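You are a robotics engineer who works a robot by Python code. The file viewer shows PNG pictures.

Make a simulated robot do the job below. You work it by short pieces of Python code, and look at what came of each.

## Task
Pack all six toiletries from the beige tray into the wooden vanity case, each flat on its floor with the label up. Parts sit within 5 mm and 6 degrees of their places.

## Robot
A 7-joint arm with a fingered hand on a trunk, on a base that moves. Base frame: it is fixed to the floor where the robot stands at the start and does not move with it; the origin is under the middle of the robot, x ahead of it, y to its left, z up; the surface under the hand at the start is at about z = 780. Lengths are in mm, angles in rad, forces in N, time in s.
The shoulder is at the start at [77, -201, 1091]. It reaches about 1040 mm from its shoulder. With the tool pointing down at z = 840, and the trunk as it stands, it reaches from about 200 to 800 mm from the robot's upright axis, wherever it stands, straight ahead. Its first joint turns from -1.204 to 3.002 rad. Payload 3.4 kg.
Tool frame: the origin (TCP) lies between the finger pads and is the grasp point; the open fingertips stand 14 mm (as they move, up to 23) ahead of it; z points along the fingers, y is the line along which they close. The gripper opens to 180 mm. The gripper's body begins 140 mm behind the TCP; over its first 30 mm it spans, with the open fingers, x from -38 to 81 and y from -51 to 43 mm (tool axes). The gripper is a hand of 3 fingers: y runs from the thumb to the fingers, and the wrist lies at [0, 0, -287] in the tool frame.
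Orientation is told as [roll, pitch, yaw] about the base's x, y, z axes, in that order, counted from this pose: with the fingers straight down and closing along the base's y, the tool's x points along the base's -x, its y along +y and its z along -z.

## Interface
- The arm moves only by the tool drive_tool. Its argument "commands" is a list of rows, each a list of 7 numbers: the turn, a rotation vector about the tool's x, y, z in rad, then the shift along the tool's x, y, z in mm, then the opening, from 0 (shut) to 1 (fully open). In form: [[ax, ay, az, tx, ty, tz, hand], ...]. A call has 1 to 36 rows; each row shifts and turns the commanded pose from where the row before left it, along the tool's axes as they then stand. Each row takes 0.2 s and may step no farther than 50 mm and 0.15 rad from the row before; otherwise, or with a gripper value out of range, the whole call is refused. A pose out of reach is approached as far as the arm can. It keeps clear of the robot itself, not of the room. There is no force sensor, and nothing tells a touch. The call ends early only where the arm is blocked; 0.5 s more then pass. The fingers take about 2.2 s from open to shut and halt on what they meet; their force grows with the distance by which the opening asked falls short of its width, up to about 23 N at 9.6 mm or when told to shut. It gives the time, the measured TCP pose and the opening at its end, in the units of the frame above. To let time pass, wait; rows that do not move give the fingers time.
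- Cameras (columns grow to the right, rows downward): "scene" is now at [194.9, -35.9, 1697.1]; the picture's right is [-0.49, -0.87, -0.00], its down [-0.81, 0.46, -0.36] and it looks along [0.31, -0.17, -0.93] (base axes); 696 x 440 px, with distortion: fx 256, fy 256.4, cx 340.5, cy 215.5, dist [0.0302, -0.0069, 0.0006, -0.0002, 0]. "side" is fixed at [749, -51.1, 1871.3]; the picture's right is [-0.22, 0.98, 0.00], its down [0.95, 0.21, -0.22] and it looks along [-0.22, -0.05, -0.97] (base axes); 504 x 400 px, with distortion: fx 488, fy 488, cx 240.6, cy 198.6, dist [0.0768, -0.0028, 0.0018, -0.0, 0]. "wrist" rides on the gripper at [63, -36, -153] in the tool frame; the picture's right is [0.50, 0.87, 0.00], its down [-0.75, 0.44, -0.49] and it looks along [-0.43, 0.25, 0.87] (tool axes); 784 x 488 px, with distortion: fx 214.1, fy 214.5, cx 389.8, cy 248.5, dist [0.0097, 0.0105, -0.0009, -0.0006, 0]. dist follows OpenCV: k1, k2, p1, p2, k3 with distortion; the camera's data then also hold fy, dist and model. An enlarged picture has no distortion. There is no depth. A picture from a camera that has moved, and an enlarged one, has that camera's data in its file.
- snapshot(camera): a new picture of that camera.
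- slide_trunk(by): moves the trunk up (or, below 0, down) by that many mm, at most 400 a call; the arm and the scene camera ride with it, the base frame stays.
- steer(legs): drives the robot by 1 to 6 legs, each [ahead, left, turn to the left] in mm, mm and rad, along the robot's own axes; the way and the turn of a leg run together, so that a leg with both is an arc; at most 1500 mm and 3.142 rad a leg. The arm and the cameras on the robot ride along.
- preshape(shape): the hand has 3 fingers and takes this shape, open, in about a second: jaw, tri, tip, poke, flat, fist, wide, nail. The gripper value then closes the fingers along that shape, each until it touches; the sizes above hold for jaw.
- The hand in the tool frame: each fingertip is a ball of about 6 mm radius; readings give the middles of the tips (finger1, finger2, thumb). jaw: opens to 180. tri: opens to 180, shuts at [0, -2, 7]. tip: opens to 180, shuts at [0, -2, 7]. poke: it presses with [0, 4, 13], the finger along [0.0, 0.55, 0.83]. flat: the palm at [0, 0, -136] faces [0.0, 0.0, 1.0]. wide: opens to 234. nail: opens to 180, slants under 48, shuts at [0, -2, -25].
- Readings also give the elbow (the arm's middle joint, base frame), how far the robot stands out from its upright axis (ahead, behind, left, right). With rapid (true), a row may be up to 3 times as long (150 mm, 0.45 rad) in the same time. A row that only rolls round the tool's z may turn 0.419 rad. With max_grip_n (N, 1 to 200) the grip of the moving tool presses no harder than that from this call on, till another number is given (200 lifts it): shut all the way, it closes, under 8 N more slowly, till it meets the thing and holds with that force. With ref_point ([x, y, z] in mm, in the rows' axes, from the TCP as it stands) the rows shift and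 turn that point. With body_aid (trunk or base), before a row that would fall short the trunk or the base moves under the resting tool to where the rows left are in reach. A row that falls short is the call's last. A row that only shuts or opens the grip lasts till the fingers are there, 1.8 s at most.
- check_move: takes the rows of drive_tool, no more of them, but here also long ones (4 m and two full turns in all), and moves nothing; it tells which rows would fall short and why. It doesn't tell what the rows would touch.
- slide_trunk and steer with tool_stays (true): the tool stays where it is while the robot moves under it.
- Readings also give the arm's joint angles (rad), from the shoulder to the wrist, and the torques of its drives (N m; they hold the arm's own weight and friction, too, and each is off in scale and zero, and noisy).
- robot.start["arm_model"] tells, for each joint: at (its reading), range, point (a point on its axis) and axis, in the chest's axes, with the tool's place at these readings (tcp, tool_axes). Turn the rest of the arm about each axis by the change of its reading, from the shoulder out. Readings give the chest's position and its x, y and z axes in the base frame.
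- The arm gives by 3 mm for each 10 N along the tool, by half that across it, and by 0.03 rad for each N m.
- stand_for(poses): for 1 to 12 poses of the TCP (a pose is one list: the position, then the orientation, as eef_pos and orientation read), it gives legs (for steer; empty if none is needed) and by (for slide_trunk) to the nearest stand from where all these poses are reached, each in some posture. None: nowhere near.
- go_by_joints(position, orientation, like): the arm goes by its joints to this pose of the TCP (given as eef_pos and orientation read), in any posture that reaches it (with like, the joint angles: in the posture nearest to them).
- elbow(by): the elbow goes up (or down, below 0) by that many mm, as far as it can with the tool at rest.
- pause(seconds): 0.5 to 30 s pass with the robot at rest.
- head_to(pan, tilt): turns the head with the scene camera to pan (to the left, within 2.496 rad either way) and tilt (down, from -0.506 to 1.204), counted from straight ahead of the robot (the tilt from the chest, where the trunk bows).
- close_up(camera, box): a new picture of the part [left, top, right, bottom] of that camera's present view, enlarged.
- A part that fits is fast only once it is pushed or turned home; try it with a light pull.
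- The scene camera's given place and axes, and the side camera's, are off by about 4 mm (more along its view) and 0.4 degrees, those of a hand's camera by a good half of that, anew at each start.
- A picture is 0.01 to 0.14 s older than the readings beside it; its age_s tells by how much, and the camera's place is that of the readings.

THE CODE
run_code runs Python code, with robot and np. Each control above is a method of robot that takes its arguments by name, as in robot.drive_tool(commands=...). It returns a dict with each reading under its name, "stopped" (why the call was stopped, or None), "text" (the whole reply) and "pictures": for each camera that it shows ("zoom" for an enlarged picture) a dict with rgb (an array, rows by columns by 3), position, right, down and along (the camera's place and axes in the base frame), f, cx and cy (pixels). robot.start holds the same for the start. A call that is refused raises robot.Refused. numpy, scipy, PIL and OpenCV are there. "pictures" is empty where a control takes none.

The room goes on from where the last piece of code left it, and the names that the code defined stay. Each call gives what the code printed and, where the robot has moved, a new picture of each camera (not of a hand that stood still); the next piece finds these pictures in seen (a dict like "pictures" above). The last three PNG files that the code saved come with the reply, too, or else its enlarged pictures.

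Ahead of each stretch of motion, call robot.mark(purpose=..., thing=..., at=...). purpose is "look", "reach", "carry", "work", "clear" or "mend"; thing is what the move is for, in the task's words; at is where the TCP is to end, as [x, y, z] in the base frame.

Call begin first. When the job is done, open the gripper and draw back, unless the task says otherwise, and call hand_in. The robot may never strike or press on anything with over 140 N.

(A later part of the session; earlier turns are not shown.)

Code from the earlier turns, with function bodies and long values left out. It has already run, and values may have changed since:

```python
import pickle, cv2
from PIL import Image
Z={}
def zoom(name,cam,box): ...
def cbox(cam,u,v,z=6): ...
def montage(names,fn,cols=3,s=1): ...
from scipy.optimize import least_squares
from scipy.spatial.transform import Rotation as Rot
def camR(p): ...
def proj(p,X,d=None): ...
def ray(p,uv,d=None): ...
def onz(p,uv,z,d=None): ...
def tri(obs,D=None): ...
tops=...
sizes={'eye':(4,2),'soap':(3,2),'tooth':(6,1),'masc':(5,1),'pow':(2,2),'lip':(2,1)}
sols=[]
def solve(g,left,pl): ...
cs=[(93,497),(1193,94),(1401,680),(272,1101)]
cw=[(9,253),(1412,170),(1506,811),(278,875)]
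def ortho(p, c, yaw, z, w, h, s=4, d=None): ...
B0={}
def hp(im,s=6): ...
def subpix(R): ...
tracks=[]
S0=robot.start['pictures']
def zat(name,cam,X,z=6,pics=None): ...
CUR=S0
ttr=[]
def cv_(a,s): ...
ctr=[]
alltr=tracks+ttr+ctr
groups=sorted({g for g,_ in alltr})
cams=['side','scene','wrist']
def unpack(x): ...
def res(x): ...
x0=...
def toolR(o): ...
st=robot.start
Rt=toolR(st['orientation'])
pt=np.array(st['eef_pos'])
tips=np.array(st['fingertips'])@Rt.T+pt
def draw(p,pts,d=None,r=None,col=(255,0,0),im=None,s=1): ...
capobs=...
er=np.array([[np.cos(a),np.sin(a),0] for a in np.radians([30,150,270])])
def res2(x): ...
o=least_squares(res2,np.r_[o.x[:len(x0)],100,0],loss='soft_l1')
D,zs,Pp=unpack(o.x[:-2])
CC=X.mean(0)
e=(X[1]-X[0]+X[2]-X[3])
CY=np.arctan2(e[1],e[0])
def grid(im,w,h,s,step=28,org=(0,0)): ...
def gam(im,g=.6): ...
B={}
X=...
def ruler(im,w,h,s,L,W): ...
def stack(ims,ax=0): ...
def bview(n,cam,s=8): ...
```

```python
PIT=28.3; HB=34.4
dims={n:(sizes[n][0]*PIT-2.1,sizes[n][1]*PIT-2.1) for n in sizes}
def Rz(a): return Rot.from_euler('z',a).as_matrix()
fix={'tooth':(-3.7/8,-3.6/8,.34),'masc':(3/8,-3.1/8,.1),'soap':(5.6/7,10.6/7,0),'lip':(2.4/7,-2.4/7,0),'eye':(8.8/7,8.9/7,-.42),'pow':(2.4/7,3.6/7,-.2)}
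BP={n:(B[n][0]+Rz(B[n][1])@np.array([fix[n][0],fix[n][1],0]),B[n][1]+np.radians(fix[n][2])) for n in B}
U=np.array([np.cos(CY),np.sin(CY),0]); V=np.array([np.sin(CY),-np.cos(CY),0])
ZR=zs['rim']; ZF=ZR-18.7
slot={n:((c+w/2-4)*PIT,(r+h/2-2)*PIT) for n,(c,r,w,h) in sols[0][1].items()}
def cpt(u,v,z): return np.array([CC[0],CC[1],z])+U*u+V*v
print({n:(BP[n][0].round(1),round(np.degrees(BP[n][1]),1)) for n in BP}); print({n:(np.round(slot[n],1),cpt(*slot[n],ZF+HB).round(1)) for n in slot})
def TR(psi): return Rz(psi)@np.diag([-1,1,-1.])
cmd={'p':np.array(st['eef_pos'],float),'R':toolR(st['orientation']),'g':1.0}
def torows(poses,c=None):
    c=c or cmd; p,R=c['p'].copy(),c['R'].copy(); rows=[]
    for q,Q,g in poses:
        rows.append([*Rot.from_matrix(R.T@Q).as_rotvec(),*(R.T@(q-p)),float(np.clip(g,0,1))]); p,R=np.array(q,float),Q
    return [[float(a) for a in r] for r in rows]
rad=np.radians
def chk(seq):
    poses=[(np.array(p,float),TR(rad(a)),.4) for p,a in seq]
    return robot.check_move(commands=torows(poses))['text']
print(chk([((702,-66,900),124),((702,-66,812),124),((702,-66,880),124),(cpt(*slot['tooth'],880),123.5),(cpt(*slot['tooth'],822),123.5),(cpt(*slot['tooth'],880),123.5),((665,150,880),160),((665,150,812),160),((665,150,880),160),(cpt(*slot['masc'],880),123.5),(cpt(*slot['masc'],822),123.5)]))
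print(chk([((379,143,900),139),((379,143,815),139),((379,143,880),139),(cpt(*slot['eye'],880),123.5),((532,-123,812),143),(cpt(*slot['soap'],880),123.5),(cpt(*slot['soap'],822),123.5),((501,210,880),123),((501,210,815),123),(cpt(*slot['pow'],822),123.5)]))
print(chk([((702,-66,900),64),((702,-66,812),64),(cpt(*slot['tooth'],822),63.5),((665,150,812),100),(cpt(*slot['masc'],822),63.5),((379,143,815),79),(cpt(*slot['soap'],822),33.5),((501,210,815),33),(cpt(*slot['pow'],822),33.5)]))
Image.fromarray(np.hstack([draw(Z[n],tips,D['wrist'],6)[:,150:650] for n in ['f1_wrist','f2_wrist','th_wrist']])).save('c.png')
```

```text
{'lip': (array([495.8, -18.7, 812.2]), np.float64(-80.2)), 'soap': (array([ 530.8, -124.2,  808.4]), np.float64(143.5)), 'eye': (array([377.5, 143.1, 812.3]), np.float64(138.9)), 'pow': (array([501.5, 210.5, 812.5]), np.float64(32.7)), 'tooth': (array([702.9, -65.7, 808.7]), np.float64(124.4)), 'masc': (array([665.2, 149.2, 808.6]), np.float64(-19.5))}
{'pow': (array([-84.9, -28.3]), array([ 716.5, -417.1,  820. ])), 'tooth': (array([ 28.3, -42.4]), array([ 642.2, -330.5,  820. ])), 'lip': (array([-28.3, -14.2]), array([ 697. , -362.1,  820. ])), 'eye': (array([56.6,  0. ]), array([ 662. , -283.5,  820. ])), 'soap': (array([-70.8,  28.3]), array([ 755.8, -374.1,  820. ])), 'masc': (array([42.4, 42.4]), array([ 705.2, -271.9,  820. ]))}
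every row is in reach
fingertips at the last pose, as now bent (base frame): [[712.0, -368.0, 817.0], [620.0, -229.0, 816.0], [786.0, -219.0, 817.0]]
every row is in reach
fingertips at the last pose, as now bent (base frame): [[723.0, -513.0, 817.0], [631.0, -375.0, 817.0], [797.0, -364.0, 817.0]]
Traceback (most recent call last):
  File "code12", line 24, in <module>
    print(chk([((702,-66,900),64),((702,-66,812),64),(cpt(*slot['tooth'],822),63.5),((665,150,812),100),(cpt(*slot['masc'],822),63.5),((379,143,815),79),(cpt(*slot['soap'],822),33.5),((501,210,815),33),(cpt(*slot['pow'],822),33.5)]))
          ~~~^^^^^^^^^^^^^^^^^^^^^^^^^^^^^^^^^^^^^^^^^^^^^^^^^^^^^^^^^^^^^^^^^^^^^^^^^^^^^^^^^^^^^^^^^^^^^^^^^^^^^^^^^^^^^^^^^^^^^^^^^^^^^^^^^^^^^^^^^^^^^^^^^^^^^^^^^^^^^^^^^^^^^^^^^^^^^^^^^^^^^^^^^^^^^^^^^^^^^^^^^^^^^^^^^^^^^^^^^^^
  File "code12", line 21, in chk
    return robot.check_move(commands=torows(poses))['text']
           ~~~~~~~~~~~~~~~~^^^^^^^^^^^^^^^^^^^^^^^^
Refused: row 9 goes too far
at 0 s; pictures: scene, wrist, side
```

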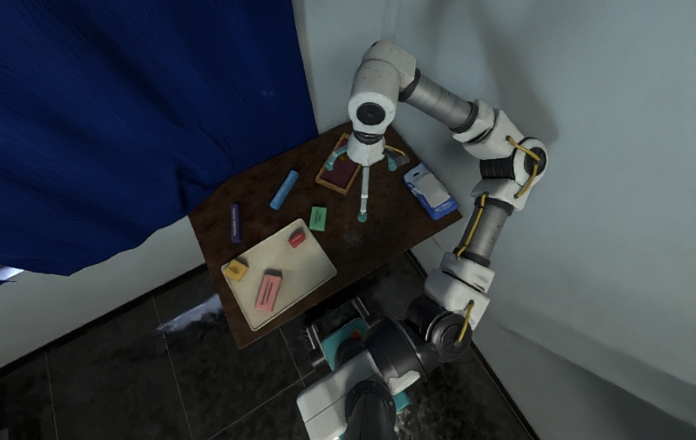

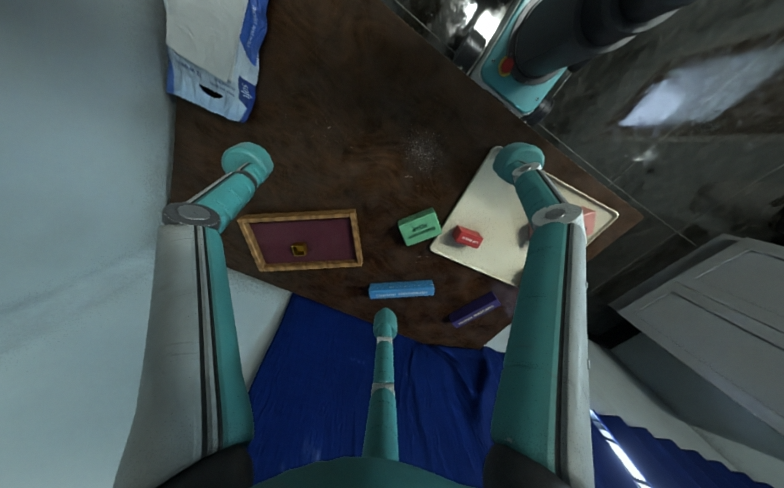

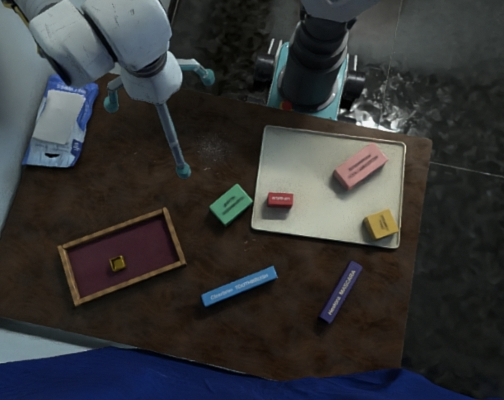

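```python
from scipy.spatial.transform import Slerp
LOG=[]
def rounded(pts,rr=35):
    pts=[np.array(p,float) for p in pts]; out=[pts[0]]
    for i in range(1,len(pts)-1):
        a,b,c=pts[i-1],pts[i],pts[i+1]
        la,lc=np.linalg.norm(b-a),np.linalg.norm(c-b)
        ra=min(rr,la*(.6 if i==1 else .5)); rc=min(rr,lc*(.6 if i==len(pts)-2 else .5))
        p0=b+(a-b)/la*ra; p2=b+(c-b)/lc*rc
        for t in np.linspace(0,1,12): out.append((1-t)**2*p0+2*t*(1-t)*b+t*t*p2)
    out.append(pts[-1]); return np.array(out)
def plan(pts,R1=None,g1=None,vmax=44,wmax=.135,rr=35,rot=(0,1),gr=(0,1),c=None,nmin=2):
    c=c or cmd; R1=c['R'] if R1 is None else R1; g1=c['g'] if g1 is None else g1
    P=rounded([c['p']]+list(pts),rr); s=np.r_[0,np.cumsum(np.linalg.norm(np.diff(P,axis=0),axis=1)+1e-9)]
    sl=Slerp([0,1],Rot.from_matrix([c['R'],R1]))
    for n in range(nmin,60):
        t=(np.arange(n)+.5)/n; k=min(.5,3.0/n); v=np.minimum(1,np.minimum(t/k,(1-t)/k)); f=np.cumsum(v)/v.sum()
        ph=lambda f,a: float(np.clip((f-a[0])/(a[1]-a[0]),0,1))
        poses=[(np.array([np.interp(x*s[-1],s,P[:,j]) for j in range(3)]),sl(ph(x,rot)).as_matrix(),c['g']+(g1-c['g'])*ph(x,gr)) for x in f]
        rows=np.array(torows(poses,c))
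        if np.linalg.norm(rows[:,3:6],axis=1).max()<=vmax and np.linalg.norm(rows[:,:3],axis=1).max()<=wmax: return poses
    raise ValueError
def endof(poses): return {'p':poses[-1][0].copy(),'R':poses[-1][1].copy(),'g':poses[-1][2]}
def run(poses,**kw):
    global last
    assert len(poses)<=36,len(poses)
    r=robot.drive_tool(commands=torows(poses),**kw); cmd.update(endof(poses)); last=r
    LOG.append((dict(cmd),{k:v for k,v in r.items() if k!='pictures'}))
    dR=Rot.from_matrix(toolR(r['orientation'])@cmd['R'].T).as_rotvec()
    print('rows',len(poses),'stopped',r['stopped'],'t',r['time'],'pos',r['eef_pos'],'err',(np.array(r['eef_pos'])-cmd['p']).round(1),'rot err deg',np.degrees(dR).round(2),'gap',r['finger_gap'],'tips',r['fingertips'])
    print('  q',r['joint angles'],'elbow',r['elbow'],'chest',r['chest position'],'base',r['robot x, y, heading'],'tq',r['joint torques'])
    if r['stopped'] or 'short' in r['text']: print(r['text'])
    return r
def look():
    global CUR
    CUR={c:robot.snapshot(camera=c)['pictures'][c] for c in ['side','scene','wrist']}
    return CUR
psi=BP['tooth'][1]; R1=TR(psi)
tgt=BP['tooth'][0]+R1[:,1]*6.4; tgt[2]=858
robot.mark(purpose='reach',thing='toothbrush box',at=[float(tgt[0]),float(tgt[1]),815.])
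ps=plan([tgt+[-15,-10,55],tgt],R1,.42,rr=60,rot=(0,.92),gr=(0,.8))
r=run(ps)
print(r['text'])
```

```text
rows 21 stopped None t 5.6 pos [697.3, -70.2, 859.1] err [-0.3 -0.8  1.1] rot err deg [-0.38 -0.05 -0.06] gap 74.9 tips [[36.9, 21.3, 6.6], [-35.8, 21.7, 7.6], [-0.2, -44.6, 6.6]]
  q [1.934, 0.394, -1.698, 1.103, -1.419, 1.583, 0.099] elbow [441.7, -320.0, 1142.7] chest [65.2, -3.1, 1088.7] base [2.3, 0.9, -0.001] tq [22.46, -0.81, 9.4, -0.85, 1.0, 0.16, 0.23]
time: 5.6
eef_pos: [697.3, -70.2, 859.1]
orientation: [0.003, 0.006, 2.171]
finger_gap: 74.9
shape: jaw
fingertips: [[36.9, 21.3, 6.6], [-35.8, 21.7, 7.6], [-0.2, -44.6, 6.6]]
joint angles: [1.934, 0.394, -1.698, 1.103, -1.419, 1.583, 0.099]
joint torques: [22.46, -0.81, 9.4, -0.85, 1.0, 0.16, 0.23]
elbow: [441.7, -320.0, 1142.7]
joints allow a turn about the tool's z of: [2.967, -2.967]
trunk travel left (down, up): [-200.0, 342.0]
robot x, y, heading: [2.3, 0.9, -0.001]
stands out: [789.0, 256.0, 238.0, 400.0]
chest position: [65.2, -3.1, 1088.7]
chest axes: [[0.9792, 0.0006, -0.2028], [0.0, 1.0, 0.0032], [0.2028, -0.0031, 0.9792]]
head pan, tilt: [-0.513, 1.201]
at 6 s; pictures: scene, wrist, side
```

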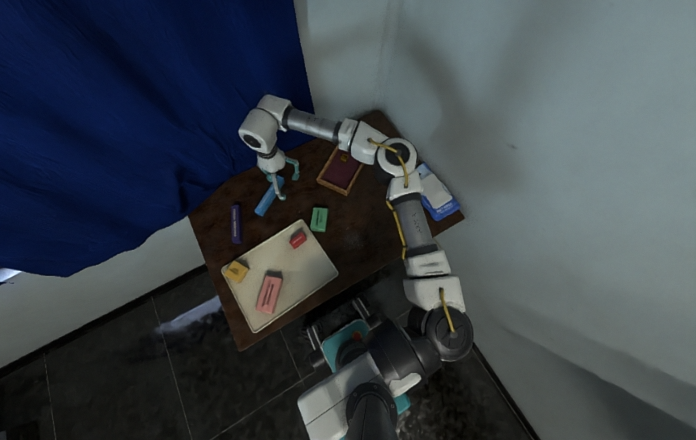

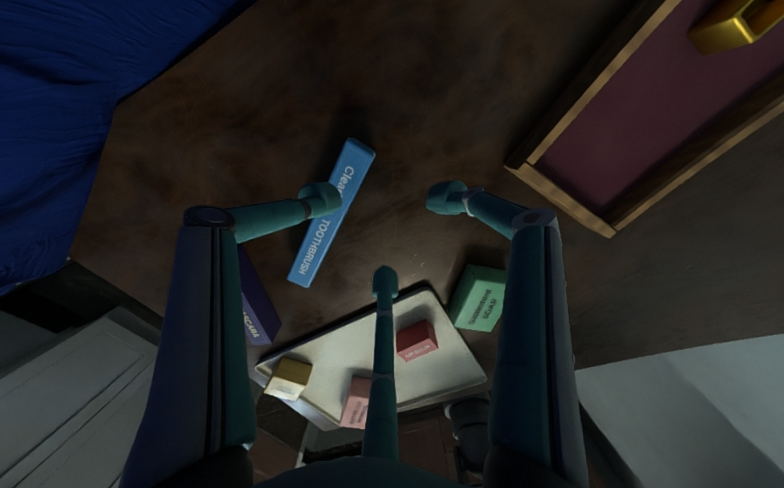

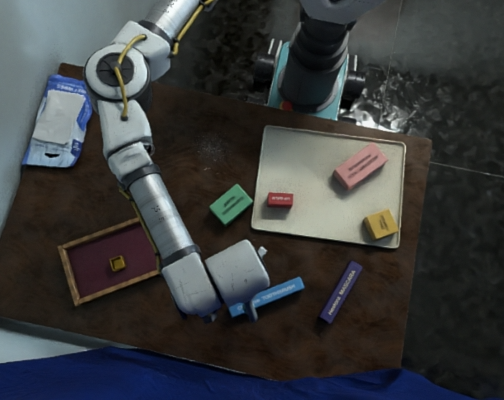

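```python
look()
def hpn(im,s=8): return hp(im,s)
TPL={}
for n in BP:
    L,W=dims[n]; TPL[n]=ortho(Z[n+'_side'],BP[n][0],BP[n][1],BP[n][0][2],L,W,4,D['side'])[0]
def find2d(n,p,d,c,yaw,z,rng=15,angs=np.arange(-3,3.01,.5)):
    L,W=dims[n]; T=hp(TPL[n])[10:-10,10:-10]; best=None; sc=[]
    for a in angs:
        im,XI=ortho(p,c,yaw+rad(a),z,L+2*rng,W+2*rng,4,d)
        x,y,mx=subpix(cv2.matchTemplate(hp(im),T,cv2.TM_CCOEFF_NORMED))
        Xp=XI[0,0]+(XI[0,1]-XI[0,0])*(x-10+L*2-.5)+(XI[1,0]-XI[0,0])*(y-10+W*2-.5); sc.append(mx)
        if best is None or mx>best[0]: best=(mx,Xp,a)
    k=int(np.argmax(sc)); a=best[2]
    if 0<k<len(sc)-1: a+=.5*(sc[k-1]-sc[k+1])/(sc[k-1]-2*sc[k]+sc[k+1])*(angs[1]-angs[0])
    return best[1],yaw+rad(a),best[0]
for n in BP:
    c=BP[n][0] if n!='tooth' else onz(CUR['side'],(266,298),808.7,D['side'])
    q=zat('cur_side','side',c)
    X,a,mx=find2d(n,q,D['side'],c,BP[n][1],c[2],angs=np.arange(-8,8.01,.5))
    print(n,round(mx,2),X.round(1),(X-BP[n][0]).round(1),round(np.degrees(a-BP[n][1]),2))
    if n=='tooth': tnew=(X,a); qt=q
q=robot.close_up(camera='side',box=[50,198,195,313])['pictures']['zoom']
Image.fromarray(np.hstack([qt['rgb'],q['rgb'],Z['case_side']['rgb']])).save('a.png')
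def camtool(p,r):
    Rt=toolR(r['orientation']); return Rt.T@(p['position']-np.array(r['eef_pos'])), camR(p)@Rt
print(camtool(CUR['wrist'],last)); print(camtool(S0['wrist'],st))
qw=zat('cur_wrist','wrist',tnew[0],z=3); Image.fromarray(qw['rgb']).save('b.png')
```

```text
lip 0.99 [495.8 -18.7 812.2] [-0.  0.  0.] 0.02
soap 0.98 [ 530.8 -124.2  808.4] [-0. -0.  0.] 0.02
eye 0.98 [377.5 143.1 812.3] [-0.1 -0.   0. ] -0.05
pow 0.98 [501.4 210.5 812.5] [-0. -0.  0.] -0.03
tooth 0.87 [711.7  -4.5 808.7] [ 8.8 61.2  0. ] -0.12
masc 0.99 [665.2 149.2 808.6] [-0.  0.  0.] -0.0
(array([  64.02116121,  -35.96654134, -153.02721595]), array([[ 5.00862112e-01,  8.65526708e-01,  8.14414697e-04],
       [-7.53287296e-01,  4.36374538e-01, -4.92072670e-01],
       [-4.26257428e-01,  2.45847068e-01,  8.70553746e-01]]))
(array([  63.65421492,  -38.74867086, -151.34854287]), array([[ 0.49925504,  0.86645448,  0.00101947],
       [-0.75374108,  0.43488876, -0.49269275],
       [-0.42733919,  0.24521092,  0.87020274]]))
at 6 s; pictures: a.png, b.png
```

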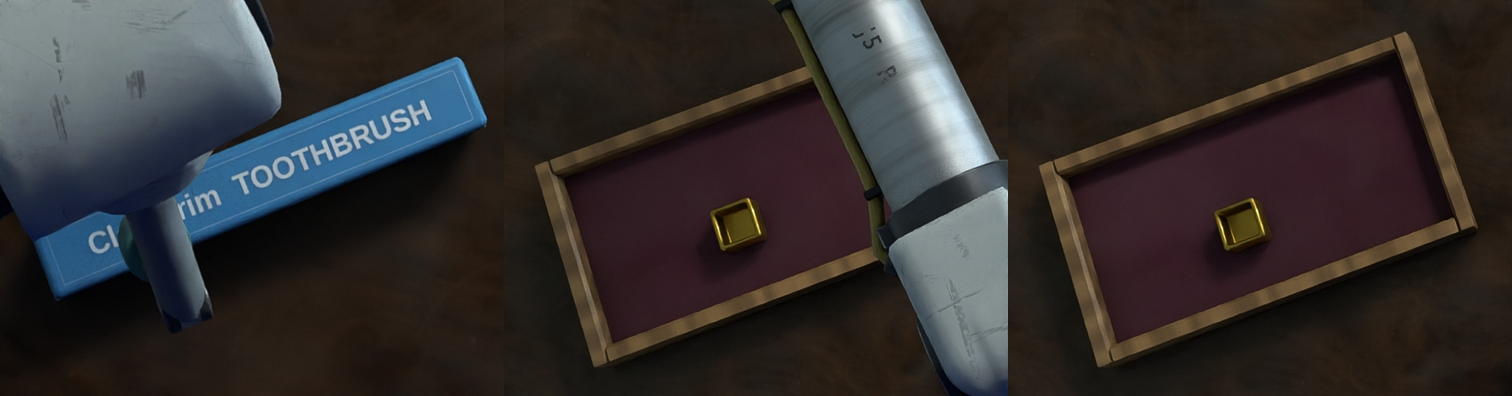

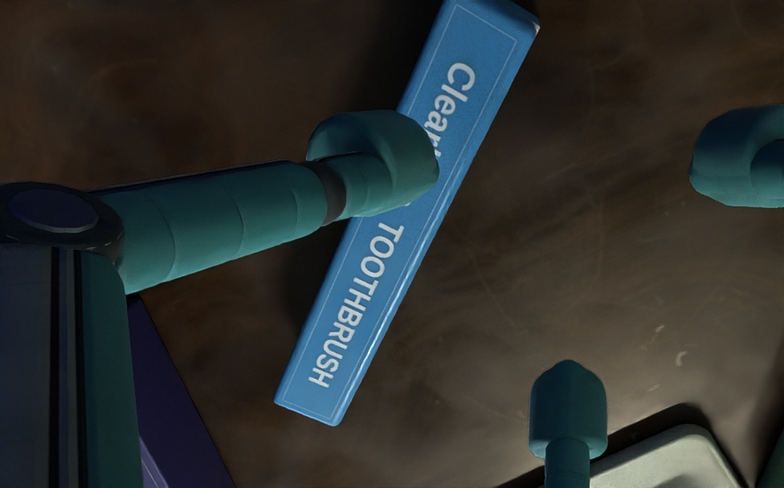

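```python
BP['tooth']=(tnew[0],tnew[1]); ZT=zs['table']
def withpose(p,R,c):
    q=dict(p); q['right'],q['down'],q['along']=R; q['position']=np.array(c,float); return q
def corrected(p,d):
    R=camR(p); return withpose(p,Rot.from_rotvec(d[3:]).as_matrix()@R,p['position']+R.T@d[:3])
refs=[corrected(Z[k],D['side']) for k in Z if k.endswith('_side') and k not in('cur_side','case_side')]
for u in range(0,430,70):
    for v in range(90,370,55):
        refs.append(corrected(robot.close_up(camera='side',box=[u,v,u+84,min(v+66,400)])['pictures']['zoom'],D['side']))
def inrect(X,c,yaw,L,W,m):
    d=Rz(yaw).T@(np.array(X)-c); return abs(d[0])<L/2+m and abs(d[1])<W/2+m
PATCH=[]; PS=30; SS=2.5
def gray(im): return cv2.cvtColor(im,cv2.COLOR_RGB2GRAY).astype(np.float32)
def hpl(im):
    g=np.log(cv2.GaussianBlur(gray(im),(0,0),1.3)+4); return g-cv2.GaussianBlur(g,(0,0),9)
for x in range(300,870,24):
    for y in range(-590,290,24):
        X=np.array([x,y,ZT])
        if inrect(X,CC,CY,247,134,26) or any(inrect(X,BP[n][0],BP[n][1],*dims[n],24) for n in BP) or inrect(X,np.array([703,-66,0]),BP['tooth'][1],167,26,24): continue
        if x<585 and y>-100: continue
        best=None
        for p in refs:
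            uv=proj(p,X)[0]; H,W=p['rgb'].shape[:2]
            if not(65<uv[0]<W-65 and 65<uv[1]<H-65): continue
            im=ortho(p,X,0,ZT,PS+10,PS+10,SS)[0].astype(float); sm=cv2.GaussianBlur(im,(0,0),3)
            if (sm[...,0]<sm[...,2]*1.0).any() or sm.mean(2).max()>80 or sm.mean(2).max()>2.2*sm.mean(2).min(): continue
            if best is None or im.mean()>best[0]: best=(im.mean(),hpl(im.astype(np.uint8))[12:-13,12:-13])
        if best: PATCH.append((X.astype(float),best[1]))
print(len(PATCH),PATCH[0][1].shape)
def tiles(z=3):
    out=[]; w,h=int(784/z),int(488/z)
    for v in np.linspace(0,400-h,4):
        for u in np.linspace(0,784-w,5):
            out.append(robot.close_up(camera='wrist',box=[int(u),int(v),int(u)+w,int(v)+h])['pictures']['zoom'])
    return out
def besttile(T,R,c,X,m):
    best=None
    for p in T:
        q=withpose(p,R,c)
        if (R@(np.mean(X,0)-c))[2]<30: return None
        uv=proj(q,X); H,W=p['rgb'].shape[:2]
        mm=min(uv[:,0].min(),W-uv[:,0].max(),uv[:,1].min(),H-uv[:,1].max())
        if mm>m and (best is None or mm>best[0]): best=(mm,q)
    return best and best[1]
def localize(T,R,c,rngs=(9,3,2),verbose=True):
    for rng in rngs:
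        obs=[]
        for X,tp in PATCH:
            v=X-c
            if np.linalg.norm(v[:2])>1.5*abs(v[2]): continue
            q=besttile(T,R,c,X+np.array([[1,1,0],[1,-1,0],[-1,1,0],[-1,-1,0]])*(PS/2+rng),0)
            if q is None: continue
            w=PS+2*rng+10; w=round(w*SS)/SS
            im,XI=ortho(q,X,0,ZT,w,w,SS)
            M=cv2.matchTemplate(hpl(im)[12:-12,12:-12],tp,cv2.TM_CCOEFF_NORMED); a,b,mx=subpix(M)
            if mx<.55 or not(0<a<M.shape[1]-1 and 0<b<M.shape[0]-1): continue
            Xp=XI[0,0]+(XI[0,1]-XI[0,0])*(a+49.5)+(XI[1,0]-XI[0,0])*(b+49.5)
            obs.append((X,R@(Xp-c),mx))
        Xs=np.array([o[0] for o in obs]); vs=np.array([o[1] for o in obs])
        def f(x):
            R2=Rot.from_rotvec(x[3:]*1e-3).as_matrix()@R; c2=c+x[:3]; d=vs@R2
            return np.r_[((c2+d*((ZT-c2[2])/d[:,2])[:,None])-Xs)[:,:2].ravel()/.25,x[:3]/10,x[3:]/20]
        o=least_squares(f,np.zeros(6),loss='cauchy'); x=o.x
        R=Rot.from_rotvec(x[3:]*1e-3).as_matrix()@R; c=c+x[:3]
        e=np.linalg.norm(o.fun[:-6].reshape(-1,2),axis=1)*.25
    sd=np.sqrt(np.diag(np.linalg.inv(o.jac.T@o.jac)))
    if verbose: print('localize n',len(obs),'inl',(e<.5).sum(),'med',np.median(e).round(2),'sd',sd.round(2))
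    return R,c
T=tiles(); p=corrected(CUR['wrist'],D['wrist'])
Rc,cc=localize(T,camR(p),p['position'])
print(camtool(withpose(p,Rc,cc),last)); print(camtool(corrected(S0['wrist'],D['wrist']),st))
print('vs cmd',cmd['R'].T@(cc-cmd['p']), 'vs given',camR(CUR['wrist'])@(cc-CUR['wrist']['position']),np.degrees(Rot.from_matrix(Rc@camR(CUR['wrist']).T).as_rotvec()))
print(find2d('tooth',withpose(qw,Rc,cc),None,*BP['tooth'],BP['tooth'][0][2]))
Rt1=toolR(last['orientation']); tips1=np.array(last['fingertips'])@Rt1.T+last['eef_pos']
ims=[]
for t in tips1:
    q=zat('cur','wrist',t); ims.append(gam(draw(withpose(q,Rc,cc),tips1,None,6))[:,150:650])
Image.fromarray(np.hstack(ims)).save('a.png')
```

```text
278 (75, 75)
localize n 44 inl 43 med 0.14 sd [0.24 0.14 0.13 0.9  0.38 0.24]
(array([  62.54226404,  -35.5742816 , -147.51239453]), array([[ 0.5009927 ,  0.86544721, -0.00272569],
       [-0.75373874,  0.43477452, -0.49279716],
       [-0.42530487,  0.24894224,  0.87013995]]))
(array([  63.91824729,  -32.52443386, -148.55294557]), array([[ 0.50157845,  0.86511052, -0.00168621],
       [-0.75219258,  0.43514579, -0.4948277 ],
       [-0.42734691,  0.24946327,  0.86898947]]))
vs cmd [  62.22811318  -35.24076967 -148.87760609] vs given [-0.39672092 -1.42848628  5.52777526] [ 0.04779496 -0.18084816 -0.09226035]
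(array([711.76157148,  -4.71898722, 808.7       ]), np.float64(2.168651294928385), 0.8541920781135559)
at 6 s; pictures: a.png
```

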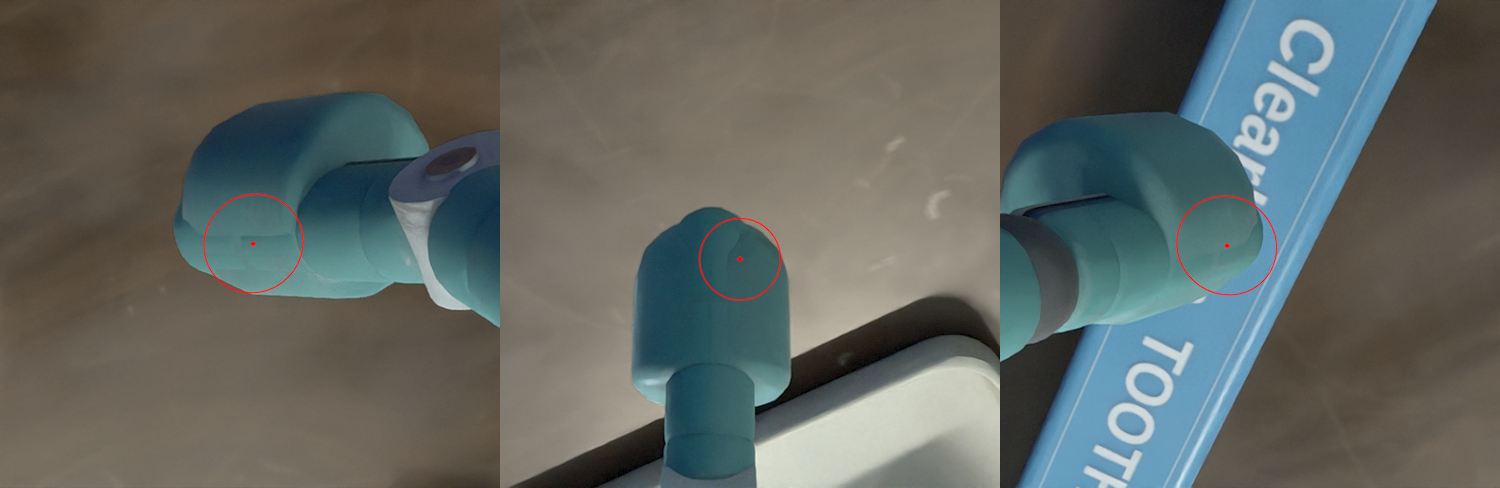

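```python
Zt=[zat('cur','wrist',t) for t in tips1]
tipobs=[(Zt[0],last['fingertips'][0],(222+150,227)),(Zt[1],last['fingertips'][1],(211+150,248)),(Zt[2],last['fingertips'][2],(213+150,230)),(Z['f2_wrist'],st['fingertips'][1],(392,91))]
RCT=Rot.from_matrix([camtool(withpose(p,Rc,cc),last)[1],camtool(corrected(S0['wrist'],D['wrist']),st)[1]]).mean().as_matrix()
def f(x):
    r=[]
    for q,X,uv in tipobs: r+=list((proj(withpose(q,RCT,x[:3]),X)[0]-uv)/4)
    for i,n,uv in capobs[6:]: r+=list((proj(withpose(Z[n],RCT,x[:3]),er[i]*x[3]+[0,0,x[4]])[0]-uv)/np.array([3,10]))
    return np.r_[r,(x[3]-101.7)/1,(x[4]-1)/2]
o=least_squares(f,[63,-33,-149,101,1]); print(o.x,o.fun.round(1),np.sqrt(np.diag(np.linalg.inv(o.jac.T@o.jac))))
CT=o.x[:3].copy()
def toolfromcam(R,c):
    Rt=R.T@RCT; return Rt,c-Rt@CT
for nm,(R_,c_),r_ in [('start',(camR(corrected(S0['wrist'],D['wrist'])),corrected(S0['wrist'],D['wrist'])['position']),st),('now',(Rc,cc),last)]:
    Rt_,pt_=toolfromcam(R_,c_); print(nm,pt_.round(1),(pt_-r_['eef_pos']).round(1),np.degrees(Rot.from_matrix(Rt_@toolR(r_['orientation']).T).as_rotvec()).round(2))
print('vis-cmd',(pt_-cmd['p']).round(1),np.degrees(Rot.from_matrix(Rt_@cmd['R'].T).as_rotvec()).round(2))
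Image.fromarray(np.hstack([gam(draw(withpose(q,RCT,CT),np.array(last['fingertips']),None,6))[:,150:650] for q in Zt])).save('a.png')
```

```text
[ 6.38456211e+01 -3.24746673e+01 -1.51367341e+02  1.02465610e+02
  1.36185471e-01] [-0.2  0.5  1.7 -2.1 -1.5  0.2  0.5  1.1 -0.2  0.5 -0.1  0.2  0.5 -0.3
  0.8 -0.4] [0.40383501 0.25549344 0.83038859 0.69402659 1.14375013]
start [ 461.  -247.2 1078.2] [ 0.1 -0.  -2.7] [ 0.01 -0.07  0.02]
now [699.3 -67.5 855.1] [ 2.   2.7 -4. ] [-0.06 -0.05 -0.02]
vis-cmd [ 1.7  1.8 -2.9] [-0.44 -0.1  -0.08]
at 6 s; pictures: a.png
```

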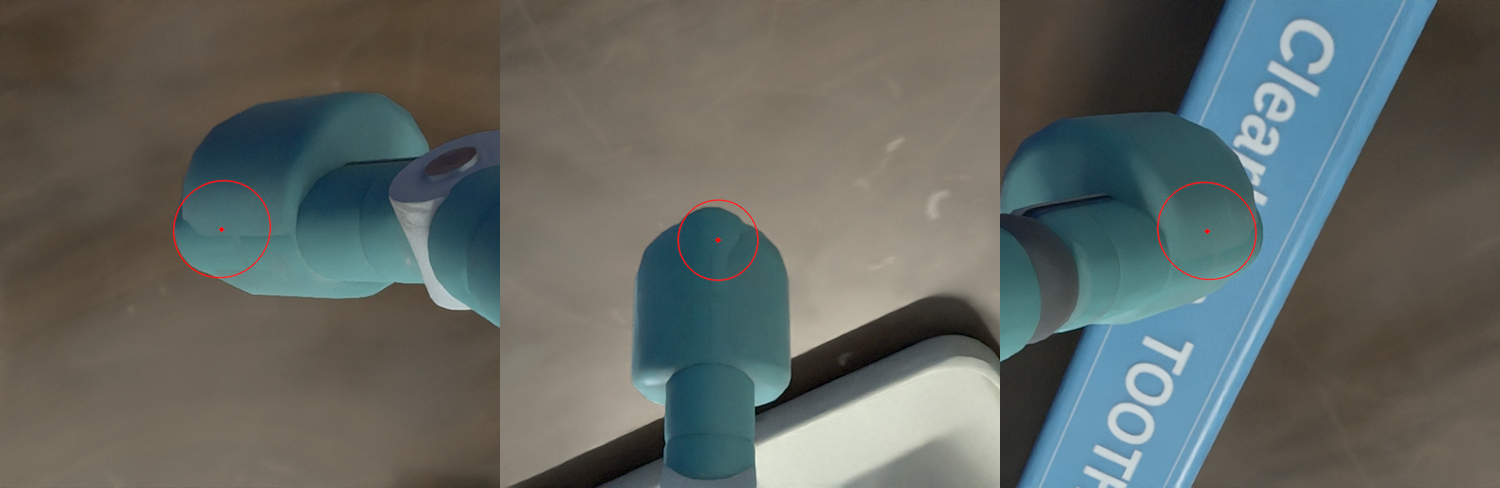

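```python
off={'p':pt_-cmd['p'],'R':Rt_@cmd['R'].T}   # seen = commanded + off
def W2C(p,R=None):
    return (np.array(p,float)-off['p']) if R is None else (np.array(p,float)-off['p'],off['R'].T@R)
def locate(upd=True):
    global T,Rc,cc,Rv,pv
    look(); T=tiles()
    R0=off['R']@cmd['R']; R0=toolR(last['orientation']); p0=cmd['p']+off['p']
    Rc,cc=localize(T,RCT@R0.T,p0+R0@CT,rngs=(6,2.4,2))
    Rv,pv=toolfromcam(Rc,cc)
    print('seen tcp',pv.round(2),'seen-cmd',(pv-cmd['p']).round(1),np.degrees(Rot.from_matrix(Rv@cmd['R'].T).as_rotvec()).round(2),'seen-read',(pv-last['eef_pos']).round(1),'tilt',np.degrees(Rv[:2,2]).round(2))
    if upd: off['p']=pv-cmd['p']; off['R']=Rv@cmd['R'].T
def wz(X,z=3):
    u,v=proj(withpose(CUR['wrist'],Rc,cc),np.array(X,float))[0]; w,h=784/z,488/z
    u=min(max(u,w/2),784-w/2); v=min(max(v,h/2),488-h/2)
    return withpose(robot.close_up(camera='wrist',box=[int(round(b)) for b in [u-w/2,v-h/2,u+w/2,v+h/2]])['pictures']['zoom'],Rc,cc)
psi=BP['tooth'][1]; R1=TR(psi)
tgt=BP['tooth'][0]+R1[:,1]*6.4; tgt[2]=BP['tooth'][0][2]+0
pC,RC=W2C(tgt,R1)
robot.mark(purpose='reach',thing='toothbrush box',at=[float(a) for a in pC])
r=run(plan([pC+[0,0,42],pC],RC,None,vmax=22,rr=22,rot=(0,.6)))
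locate()
q=wz(BP['tooth'][0],2); X,a,mx=find2d('tooth',q,None,*BP['tooth'],BP['tooth'][0][2]); print(X,np.degrees(a),mx,'in tool',Rv.T@(X-pv))
Image.fromarray(gam(q['rgb'])).save('a.png')
```

```text
rows 8 stopped None t 7.7 pos [706.3, -10.1, 814.2] err [ 1.6 -0.2  2.6] rot err deg [-0.28 -0.13  0.16] gap 74.9 tips [[36.9, 21.3, 6.6], [-35.8, 21.7, 7.6], [-0.2, -44.6, 6.6]]
  q [1.862, 0.262, -1.703, 1.0, -1.44, 1.524, 0.127] elbow [459.6, -271.7, 1116.3] chest [65.4, -2.6, 1088.7] base [2.3, 0.9, -0.001] tq [22.27, 0.86, 8.69, -0.62, 0.88, -0.1, 0.17]
localize n 25 inl 21 med 0.15 sd [0.32 0.18 0.17 1.44 0.62 0.42]
seen tcp [707.65  -7.62 810.32] seen-cmd [ 2.9  2.3 -1.2] [-0.39 -0.22  0.01] seen-read [ 1.3  2.5 -3.9] tilt [0.12 0.04]
[711.86402579  -4.65803167 808.7       ] 124.21841964272531 0.9416275024414062 in tool [-0.06315618 -5.15109623  1.63262025]
at 8 s; pictures: scene, wrist, side, a.png
```

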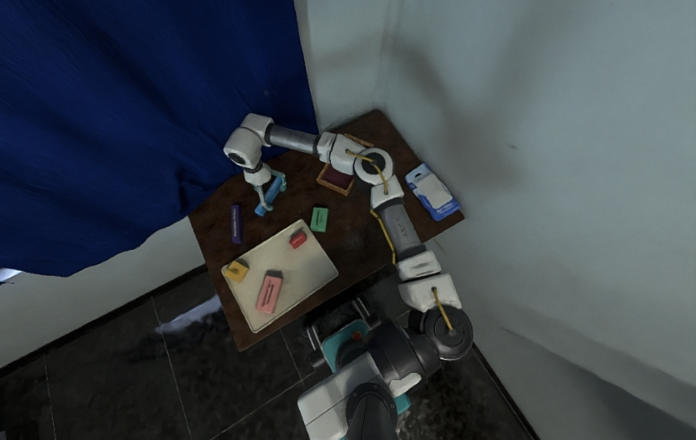

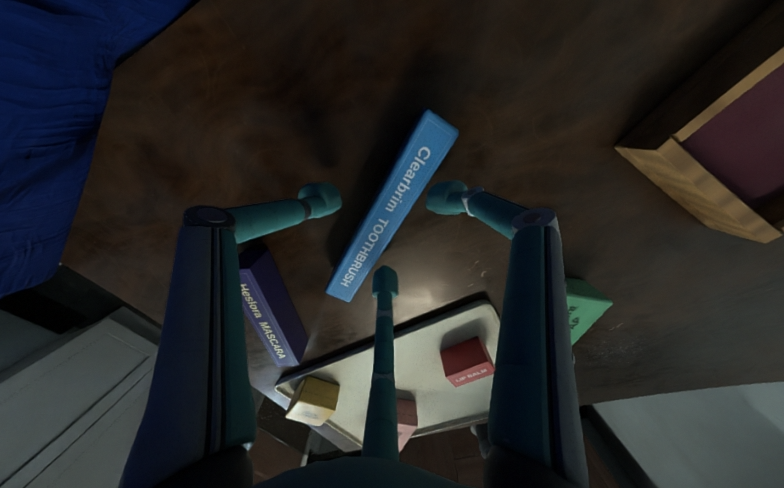

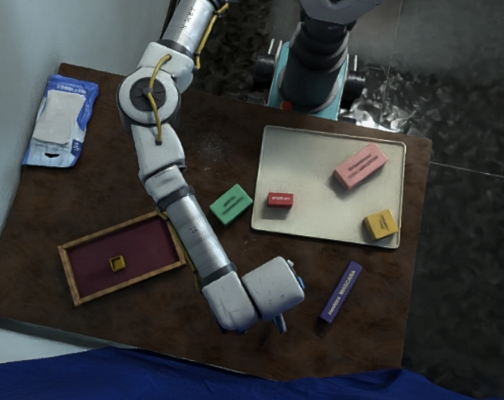

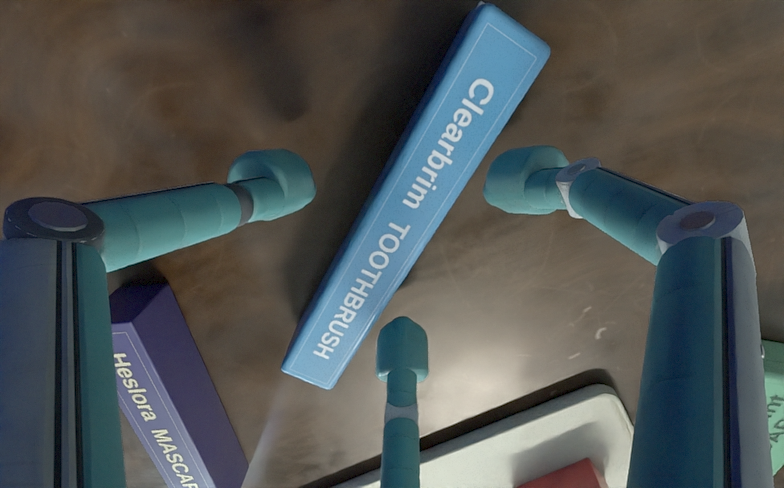

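```python
p1=cmd['p']+cmd['R']@np.array([0,1.0,2.0])
r=run([(p1,cmd['R'],.36),(p1,cmd['R'],0.0),(p1,cmd['R'],0.0)],max_grip_n=10)
locate(False)
def pose6(n,q,Rb,pb,iters=(8,3,2),dof6=True,verbose=True):
    # label pose by patch matching; Rb,pb box top frame in W
    L,W=dims[n]; Th=hp(TPL[n]); nx=max(2,int(round((L-6)/17))); ny=1 if W<30 else 2
    for rng in iters:
        obs=[]
        xs=(np.arange(int((L+2*rng+8)*4))+.5)/4; xs-=xs.mean(); ys=(np.arange(int((W+2*rng+8)*4))+.5)/4; ys=-(ys-ys.mean())
        gx,gy=np.meshgrid(xs,ys); Xl=np.stack([gx,gy,0*gx],-1); uv=proj(q,Xl.reshape(-1,3)@Rb.T+pb).reshape(gx.shape+(2,)).astype(np.float32)
        im=hp(cv2.remap(q['rgb'],uv[...,0],uv[...,1],cv2.INTER_CUBIC))
        xe=np.linspace(10,Th.shape[1]-10,nx+1).astype(int); ye=np.linspace(10,Th.shape[0]-10,ny+1).astype(int)
        for i in range(nx):
            for j in range(ny):
                tp=Th[ye[j]:ye[j+1],xe[i]:xe[i+1]]
                e_=np.abs(tp)**2; wy,wx=np.indices(tp.shape); mx_,my_=(e_*wx).sum()/e_.sum(),(e_*wy).sum()/e_.sum()
                x0_,y0_=(xe[i]+mx_+.5)/4-L/2,W/2-(ye[j]+my_+.5)/4
                ox=int(round((xe[i]+.5)/4*4-L*2-xs[0]*4-rng*4)); oy=int(round(ys[0]*4-(W*2-ye[j]-.5)-rng*4))
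                sub=im[oy:oy+tp.shape[0]+int(8*rng),ox:ox+tp.shape[1]+int(8*rng)]
                a,b,mx=subpix(cv2.matchTemplate(sub,tp,cv2.TM_CCOEFF_NORMED))
                if mx<.6: continue
                Xo=np.array([xs[0]+(ox+a+mx_)/4,ys[0]-(oy+b+my_)/4,0])@Rb.T+pb
                obs.append(([x0_,y0_,0],proj(q,Xo)[0],mx))
        Xs=np.array([o[0] for o in obs]); us=np.array([o[1] for o in obs]); sc=q['f']/np.linalg.norm(pb-q['position'])
        if rng==iters[0]: Rb0,pb0=Rb.copy(),pb.copy()
        def f(x):
            R2=Rb0@Rot.from_rotvec(x[3:]*1e-3).as_matrix()
            return np.r_[(proj(q,Xs@R2.T+pb0+x[:3])-us).ravel()/sc/.1,x[:3]/([10,10,3] if dof6 else [10,10,.01]),x[3:]/([8,8,100] if dof6 else [.01,.01,100])]
        o=least_squares(f,np.zeros(6),loss='soft_l1'); Rb=Rb0@Rot.from_rotvec(o.x[3:]*1e-3).as_matrix(); pb=pb0+o.x[:3]
    if verbose: print(n,'patches',len(obs),'rms',(np.sqrt((o.fun[:-6]**2).mean())*.1).round(2),'sd',np.sqrt(np.diag(np.linalg.inv(o.jac.T@o.jac))).round(2),'pos',pb.round(2),'rpy',Rot.from_matrix(Rb).as_euler('xyz',degrees=True).round(2))
    return Rb,pb
def boxedges(n,Rb,pb):
    L,W=dims[n]; c=np.array([[1,1],[-1,1],[-1,-1],[1,-1]])*[L/2,W/2]
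    top=np.c_[c,np.zeros(4)]@Rb.T+pb; bot=np.c_[c,np.full(4,-HB)]@Rb.T+pb
    return [(top[i],top[i-1]) for i in range(4)]+[(bot[i],bot[i-1]) for i in range(4)]+[(top[i],bot[i]) for i in range(4)]
def lines(im,q,segs,col,s=1):
    for a,b in segs:
        P=a+np.outer(np.linspace(0,1,41),b-a); P=P[((P-q['position'])@q['along'])>20]
        uv=np.round(((proj(q,P)+.5)*s-.5)*16).astype(np.int32) if len(P) else []
        for k in range(0,len(uv)-1,2): cv2.line(im,tuple(uv[k]),tuple(uv[k+1]),col,1,cv2.LINE_AA,4)
    return im
def up(q,s=2,g=.6): return gam(cv2.resize(q['rgb'],None,fx=s,fy=s,interpolation=cv2.INTER_CUBIC),g)
q=wz(BP['tooth'][0],2); Rb,pb=pose6('tooth',q,Rz(BP['tooth'][1]),BP['tooth'][0])
print('in tool',Rv.T@(pb-pv))
Image.fromarray(lines(up(q),q,boxedges('tooth',Rb,pb),(255,255,0),2)).save('a.png')
```

```text
rows 3 stopped None t 10.1 pos [704.2, -10.1, 813.4] err [0.3 0.4 3.8] rot err deg [-0.28 -0.13  0.16] gap 33.0 tips [[15.2, 11.9, 5.7], [-14.6, 11.8, 5.3], [-0.3, -22.6, 7.6]]
  q [1.859, 0.264, -1.705, 1.004, -1.442, 1.52, 0.131] elbow [456.2, -268.3, 1117.4] chest [65.3, -2.6, 1088.7] base [2.3, 0.9, -0.001] tq [22.84, 0.22, 8.39, -0.56, 0.92, -0.01, 0.23]
localize n 30 inl 26 med 0.11 sd [0.28 0.18 0.14 1.2  0.6  0.35]
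seen tcp [707.12  -7.66 807.75] seen-cmd [ 3.2  2.8 -1.8] [-0.35 -0.17  0.  ] seen-read [ 2.9  2.4 -5.7] tilt [0.07 0.09]
tooth patches 9 rms 0.02 sd [0.06 0.04 0.17 8.   3.35 0.97] pos [712.33  -4.62 809.37] rpy [  0.    -0.24 124.13]
in tool [ 0.43602553 -6.01043127 -1.60957849]
at 10 s; pictures: scene, wrist, side, a.png
```

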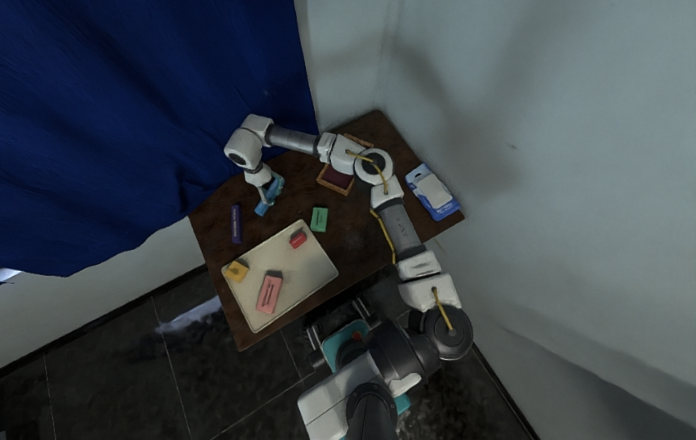

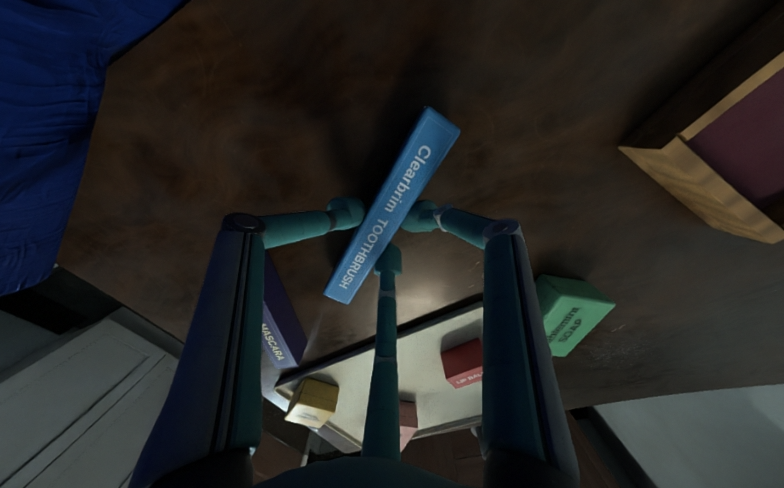

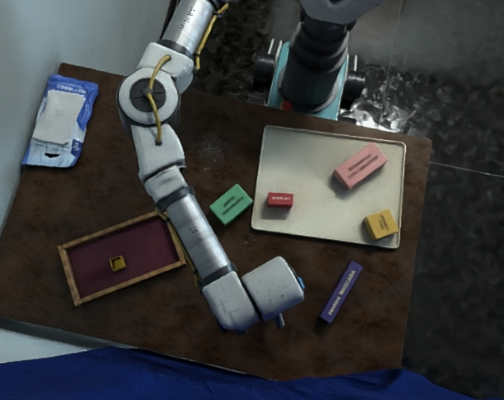

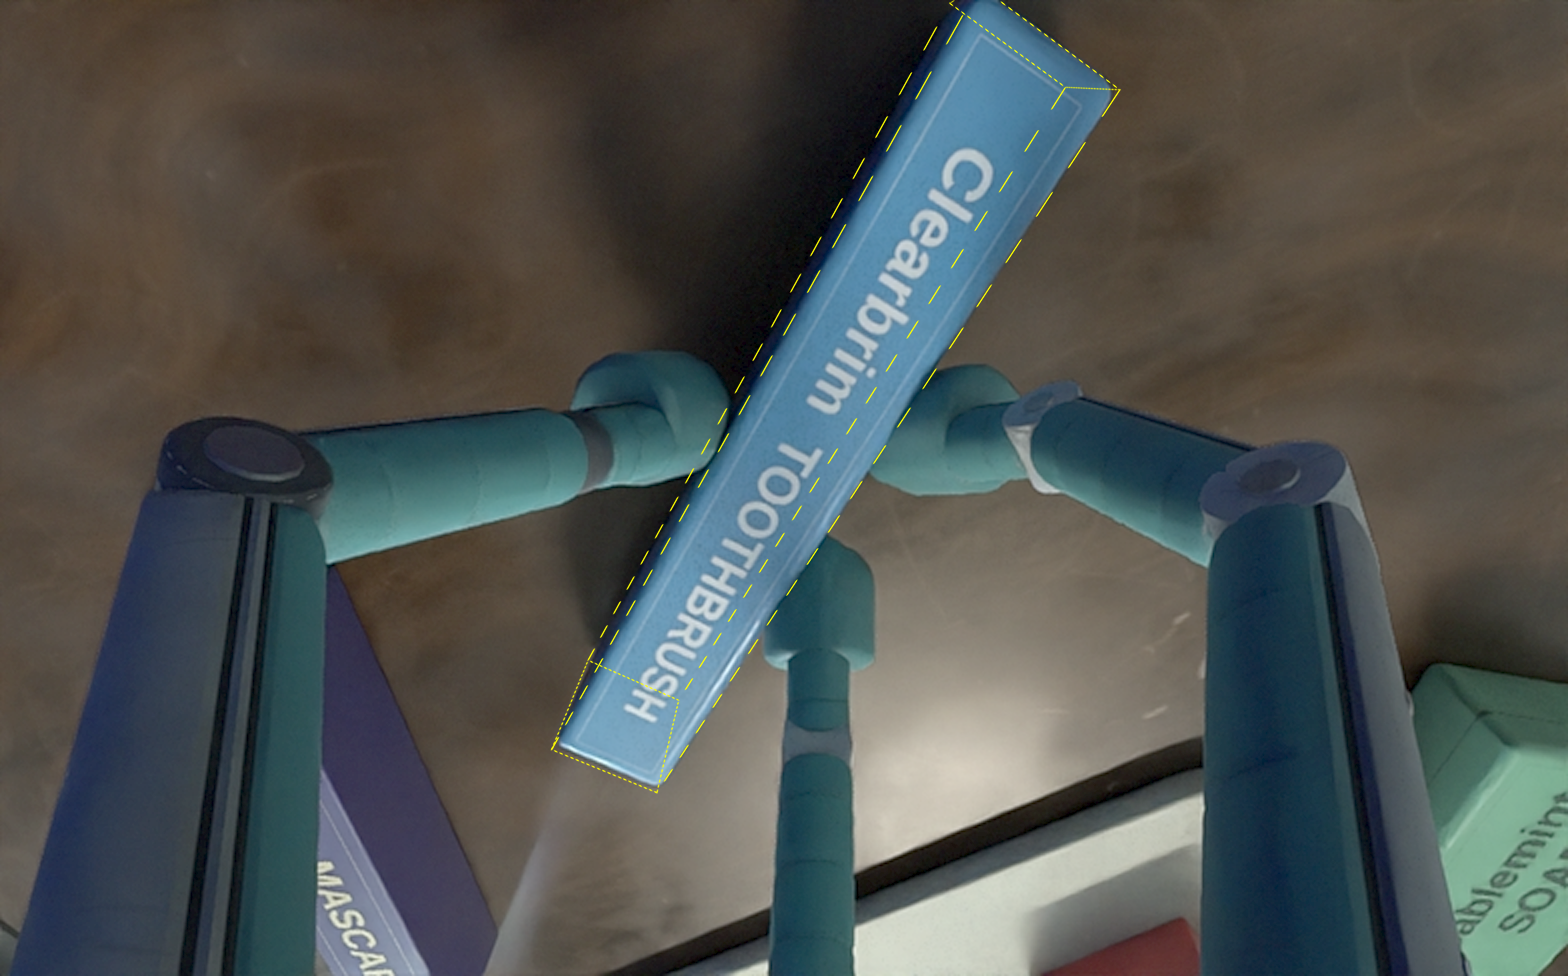

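```python
held={'R':Rv.T@Rb,'p':Rv.T@(pb-pv)}
def toolfor(u,v,ztop,yaw,flat=False):
    # commanded tool pose that puts the held box's top centre there
    if flat: Rt=Rz(yaw)@held['R'].T
    else:
        Rn=off['R']@cmd['R']; Rn=TR(np.arctan2(-Rn[1,0],-Rn[0,0])); b=Rn@held['R']; Rt=Rz(yaw-np.arctan2(b[1,0],b[0,0]))@Rn
    return W2C(cpt(u,v,ztop)-Rt@held['p'],Rt)
pC,RC=toolfor(28.8,-42.8,ZR+HB+8,CY)
robot.mark(purpose='carry',thing='toothbrush box',at=[float(a) for a in pC-[0,0,26]])
zc=pC[2]+20
r=run(plan([np.r_[cmd['p'][:2],zc],np.r_[pC[:2],zc],pC],RC,None,vmax=36,rr=35,rot=(.15,.85)))
locate()
def caseedges(cc_=None,cy=None,Li=114.2,Wi=57.5):
    cc_=CC if cc_ is None else cc_; cy=CY if cy is None else cy
    def rect(a,b,z,u0=0,v0=0):
        P=(np.array([[a,b,0],[-a,b,0],[-a,-b,0],[a,-b,0]])+[u0,-v0,0])@Rz(cy).T+[cc_[0],cc_[1],z]; return [(P[i],P[i-1]) for i in range(4)]
    return rect(123.7,67,ZR)+rect(Li,Wi,ZF)+rect(Li,Wi,ZR-2.5)+rect(13.1,13.1,ZR+4,-14.15,14.15)
def measure(n,z=2):
    global Rb,pb,q
    Rb,pb=Rv@held['R'],pv+Rv@held['p']
    q=wz(pb,z); Rb,pb=pose6(n,q,Rb,pb)
    hn={'R':Rv.T@Rb,'p':Rv.T@(pb-pv)}
    print('in tool',hn['p'].round(2),'change',(hn['p']-held['p']).round(2),np.degrees(Rot.from_matrix(hn['R']@held['R'].T).as_rotvec()).round(2)); held.update(hn)
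    report(Rb,pb)
def report(Rb,pb):
    bt=pb-Rb[:,2]*HB; ya=(np.degrees(np.arctan2(Rb[1,0],Rb[0,0])-CY)+45)%90-45
    print('top u,v %.2f %.2f  bottom u,v %.2f %.2f  bottom above floor %.2f yaw %.2f'%((pb-CC)@U,(pb-CC)@V,(bt-CC)@U,(bt-CC)@V,bt[2]-ZF,ya))
measure('tooth')
Image.fromarray(lines(lines(up(q),q,boxedges('tooth',Rb,pb),(255,255,0),2),q,caseedges(),(0,255,0),2)).save('a.png')
```

```text
rows 14 stopped None t 13.4 pos [633.2, -335.1, 848.1] err [-0.2  0.5  1.7] rot err deg [-0.19  0.19  0.11] gap 32.8 tips [[12.3, 11.0, 5.0], [-12.1, 11.3, 5.2], [-0.3, -22.6, 7.6]]
  q [1.969, 0.976, -1.724, 1.388, -1.466, 1.602, -0.187] elbow [320.1, -501.5, 1125.1] chest [65.4, -6.6, 1086.3] base [2.3, 0.9, -0.001] tq [16.89, -1.92, 9.86, -0.12, 0.87, -0.08, 0.18]
localize n 46 inl 44 med 0.14 sd [0.14 0.18 0.07 0.47 0.49 0.27]
seen tcp [ 635.1  -335.83  843.75] seen-cmd [ 1.7 -0.2 -2.6] [-0.26  0.19  0.07] seen-read [ 1.9 -0.7 -4.4] tilt [-0.41  0.13]
tooth patches 9 rms 0.02 sd [0.06 0.04 0.17 8.   3.25 0.93] pos [ 641.11 -332.5   845.76] rpy [  0.37  -0.53 124.24]
in tool [ 0.57 -6.83 -2.05] change [ 0.13 -0.82 -0.44] [ 0.    0.02 -0.68]
top u,v 27.24 -44.43  bottom u,v 27.56 -44.66  bottom above floor 25.73 yaw 0.74
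at 13 s; pictures: scene, wrist, side, a.png
```

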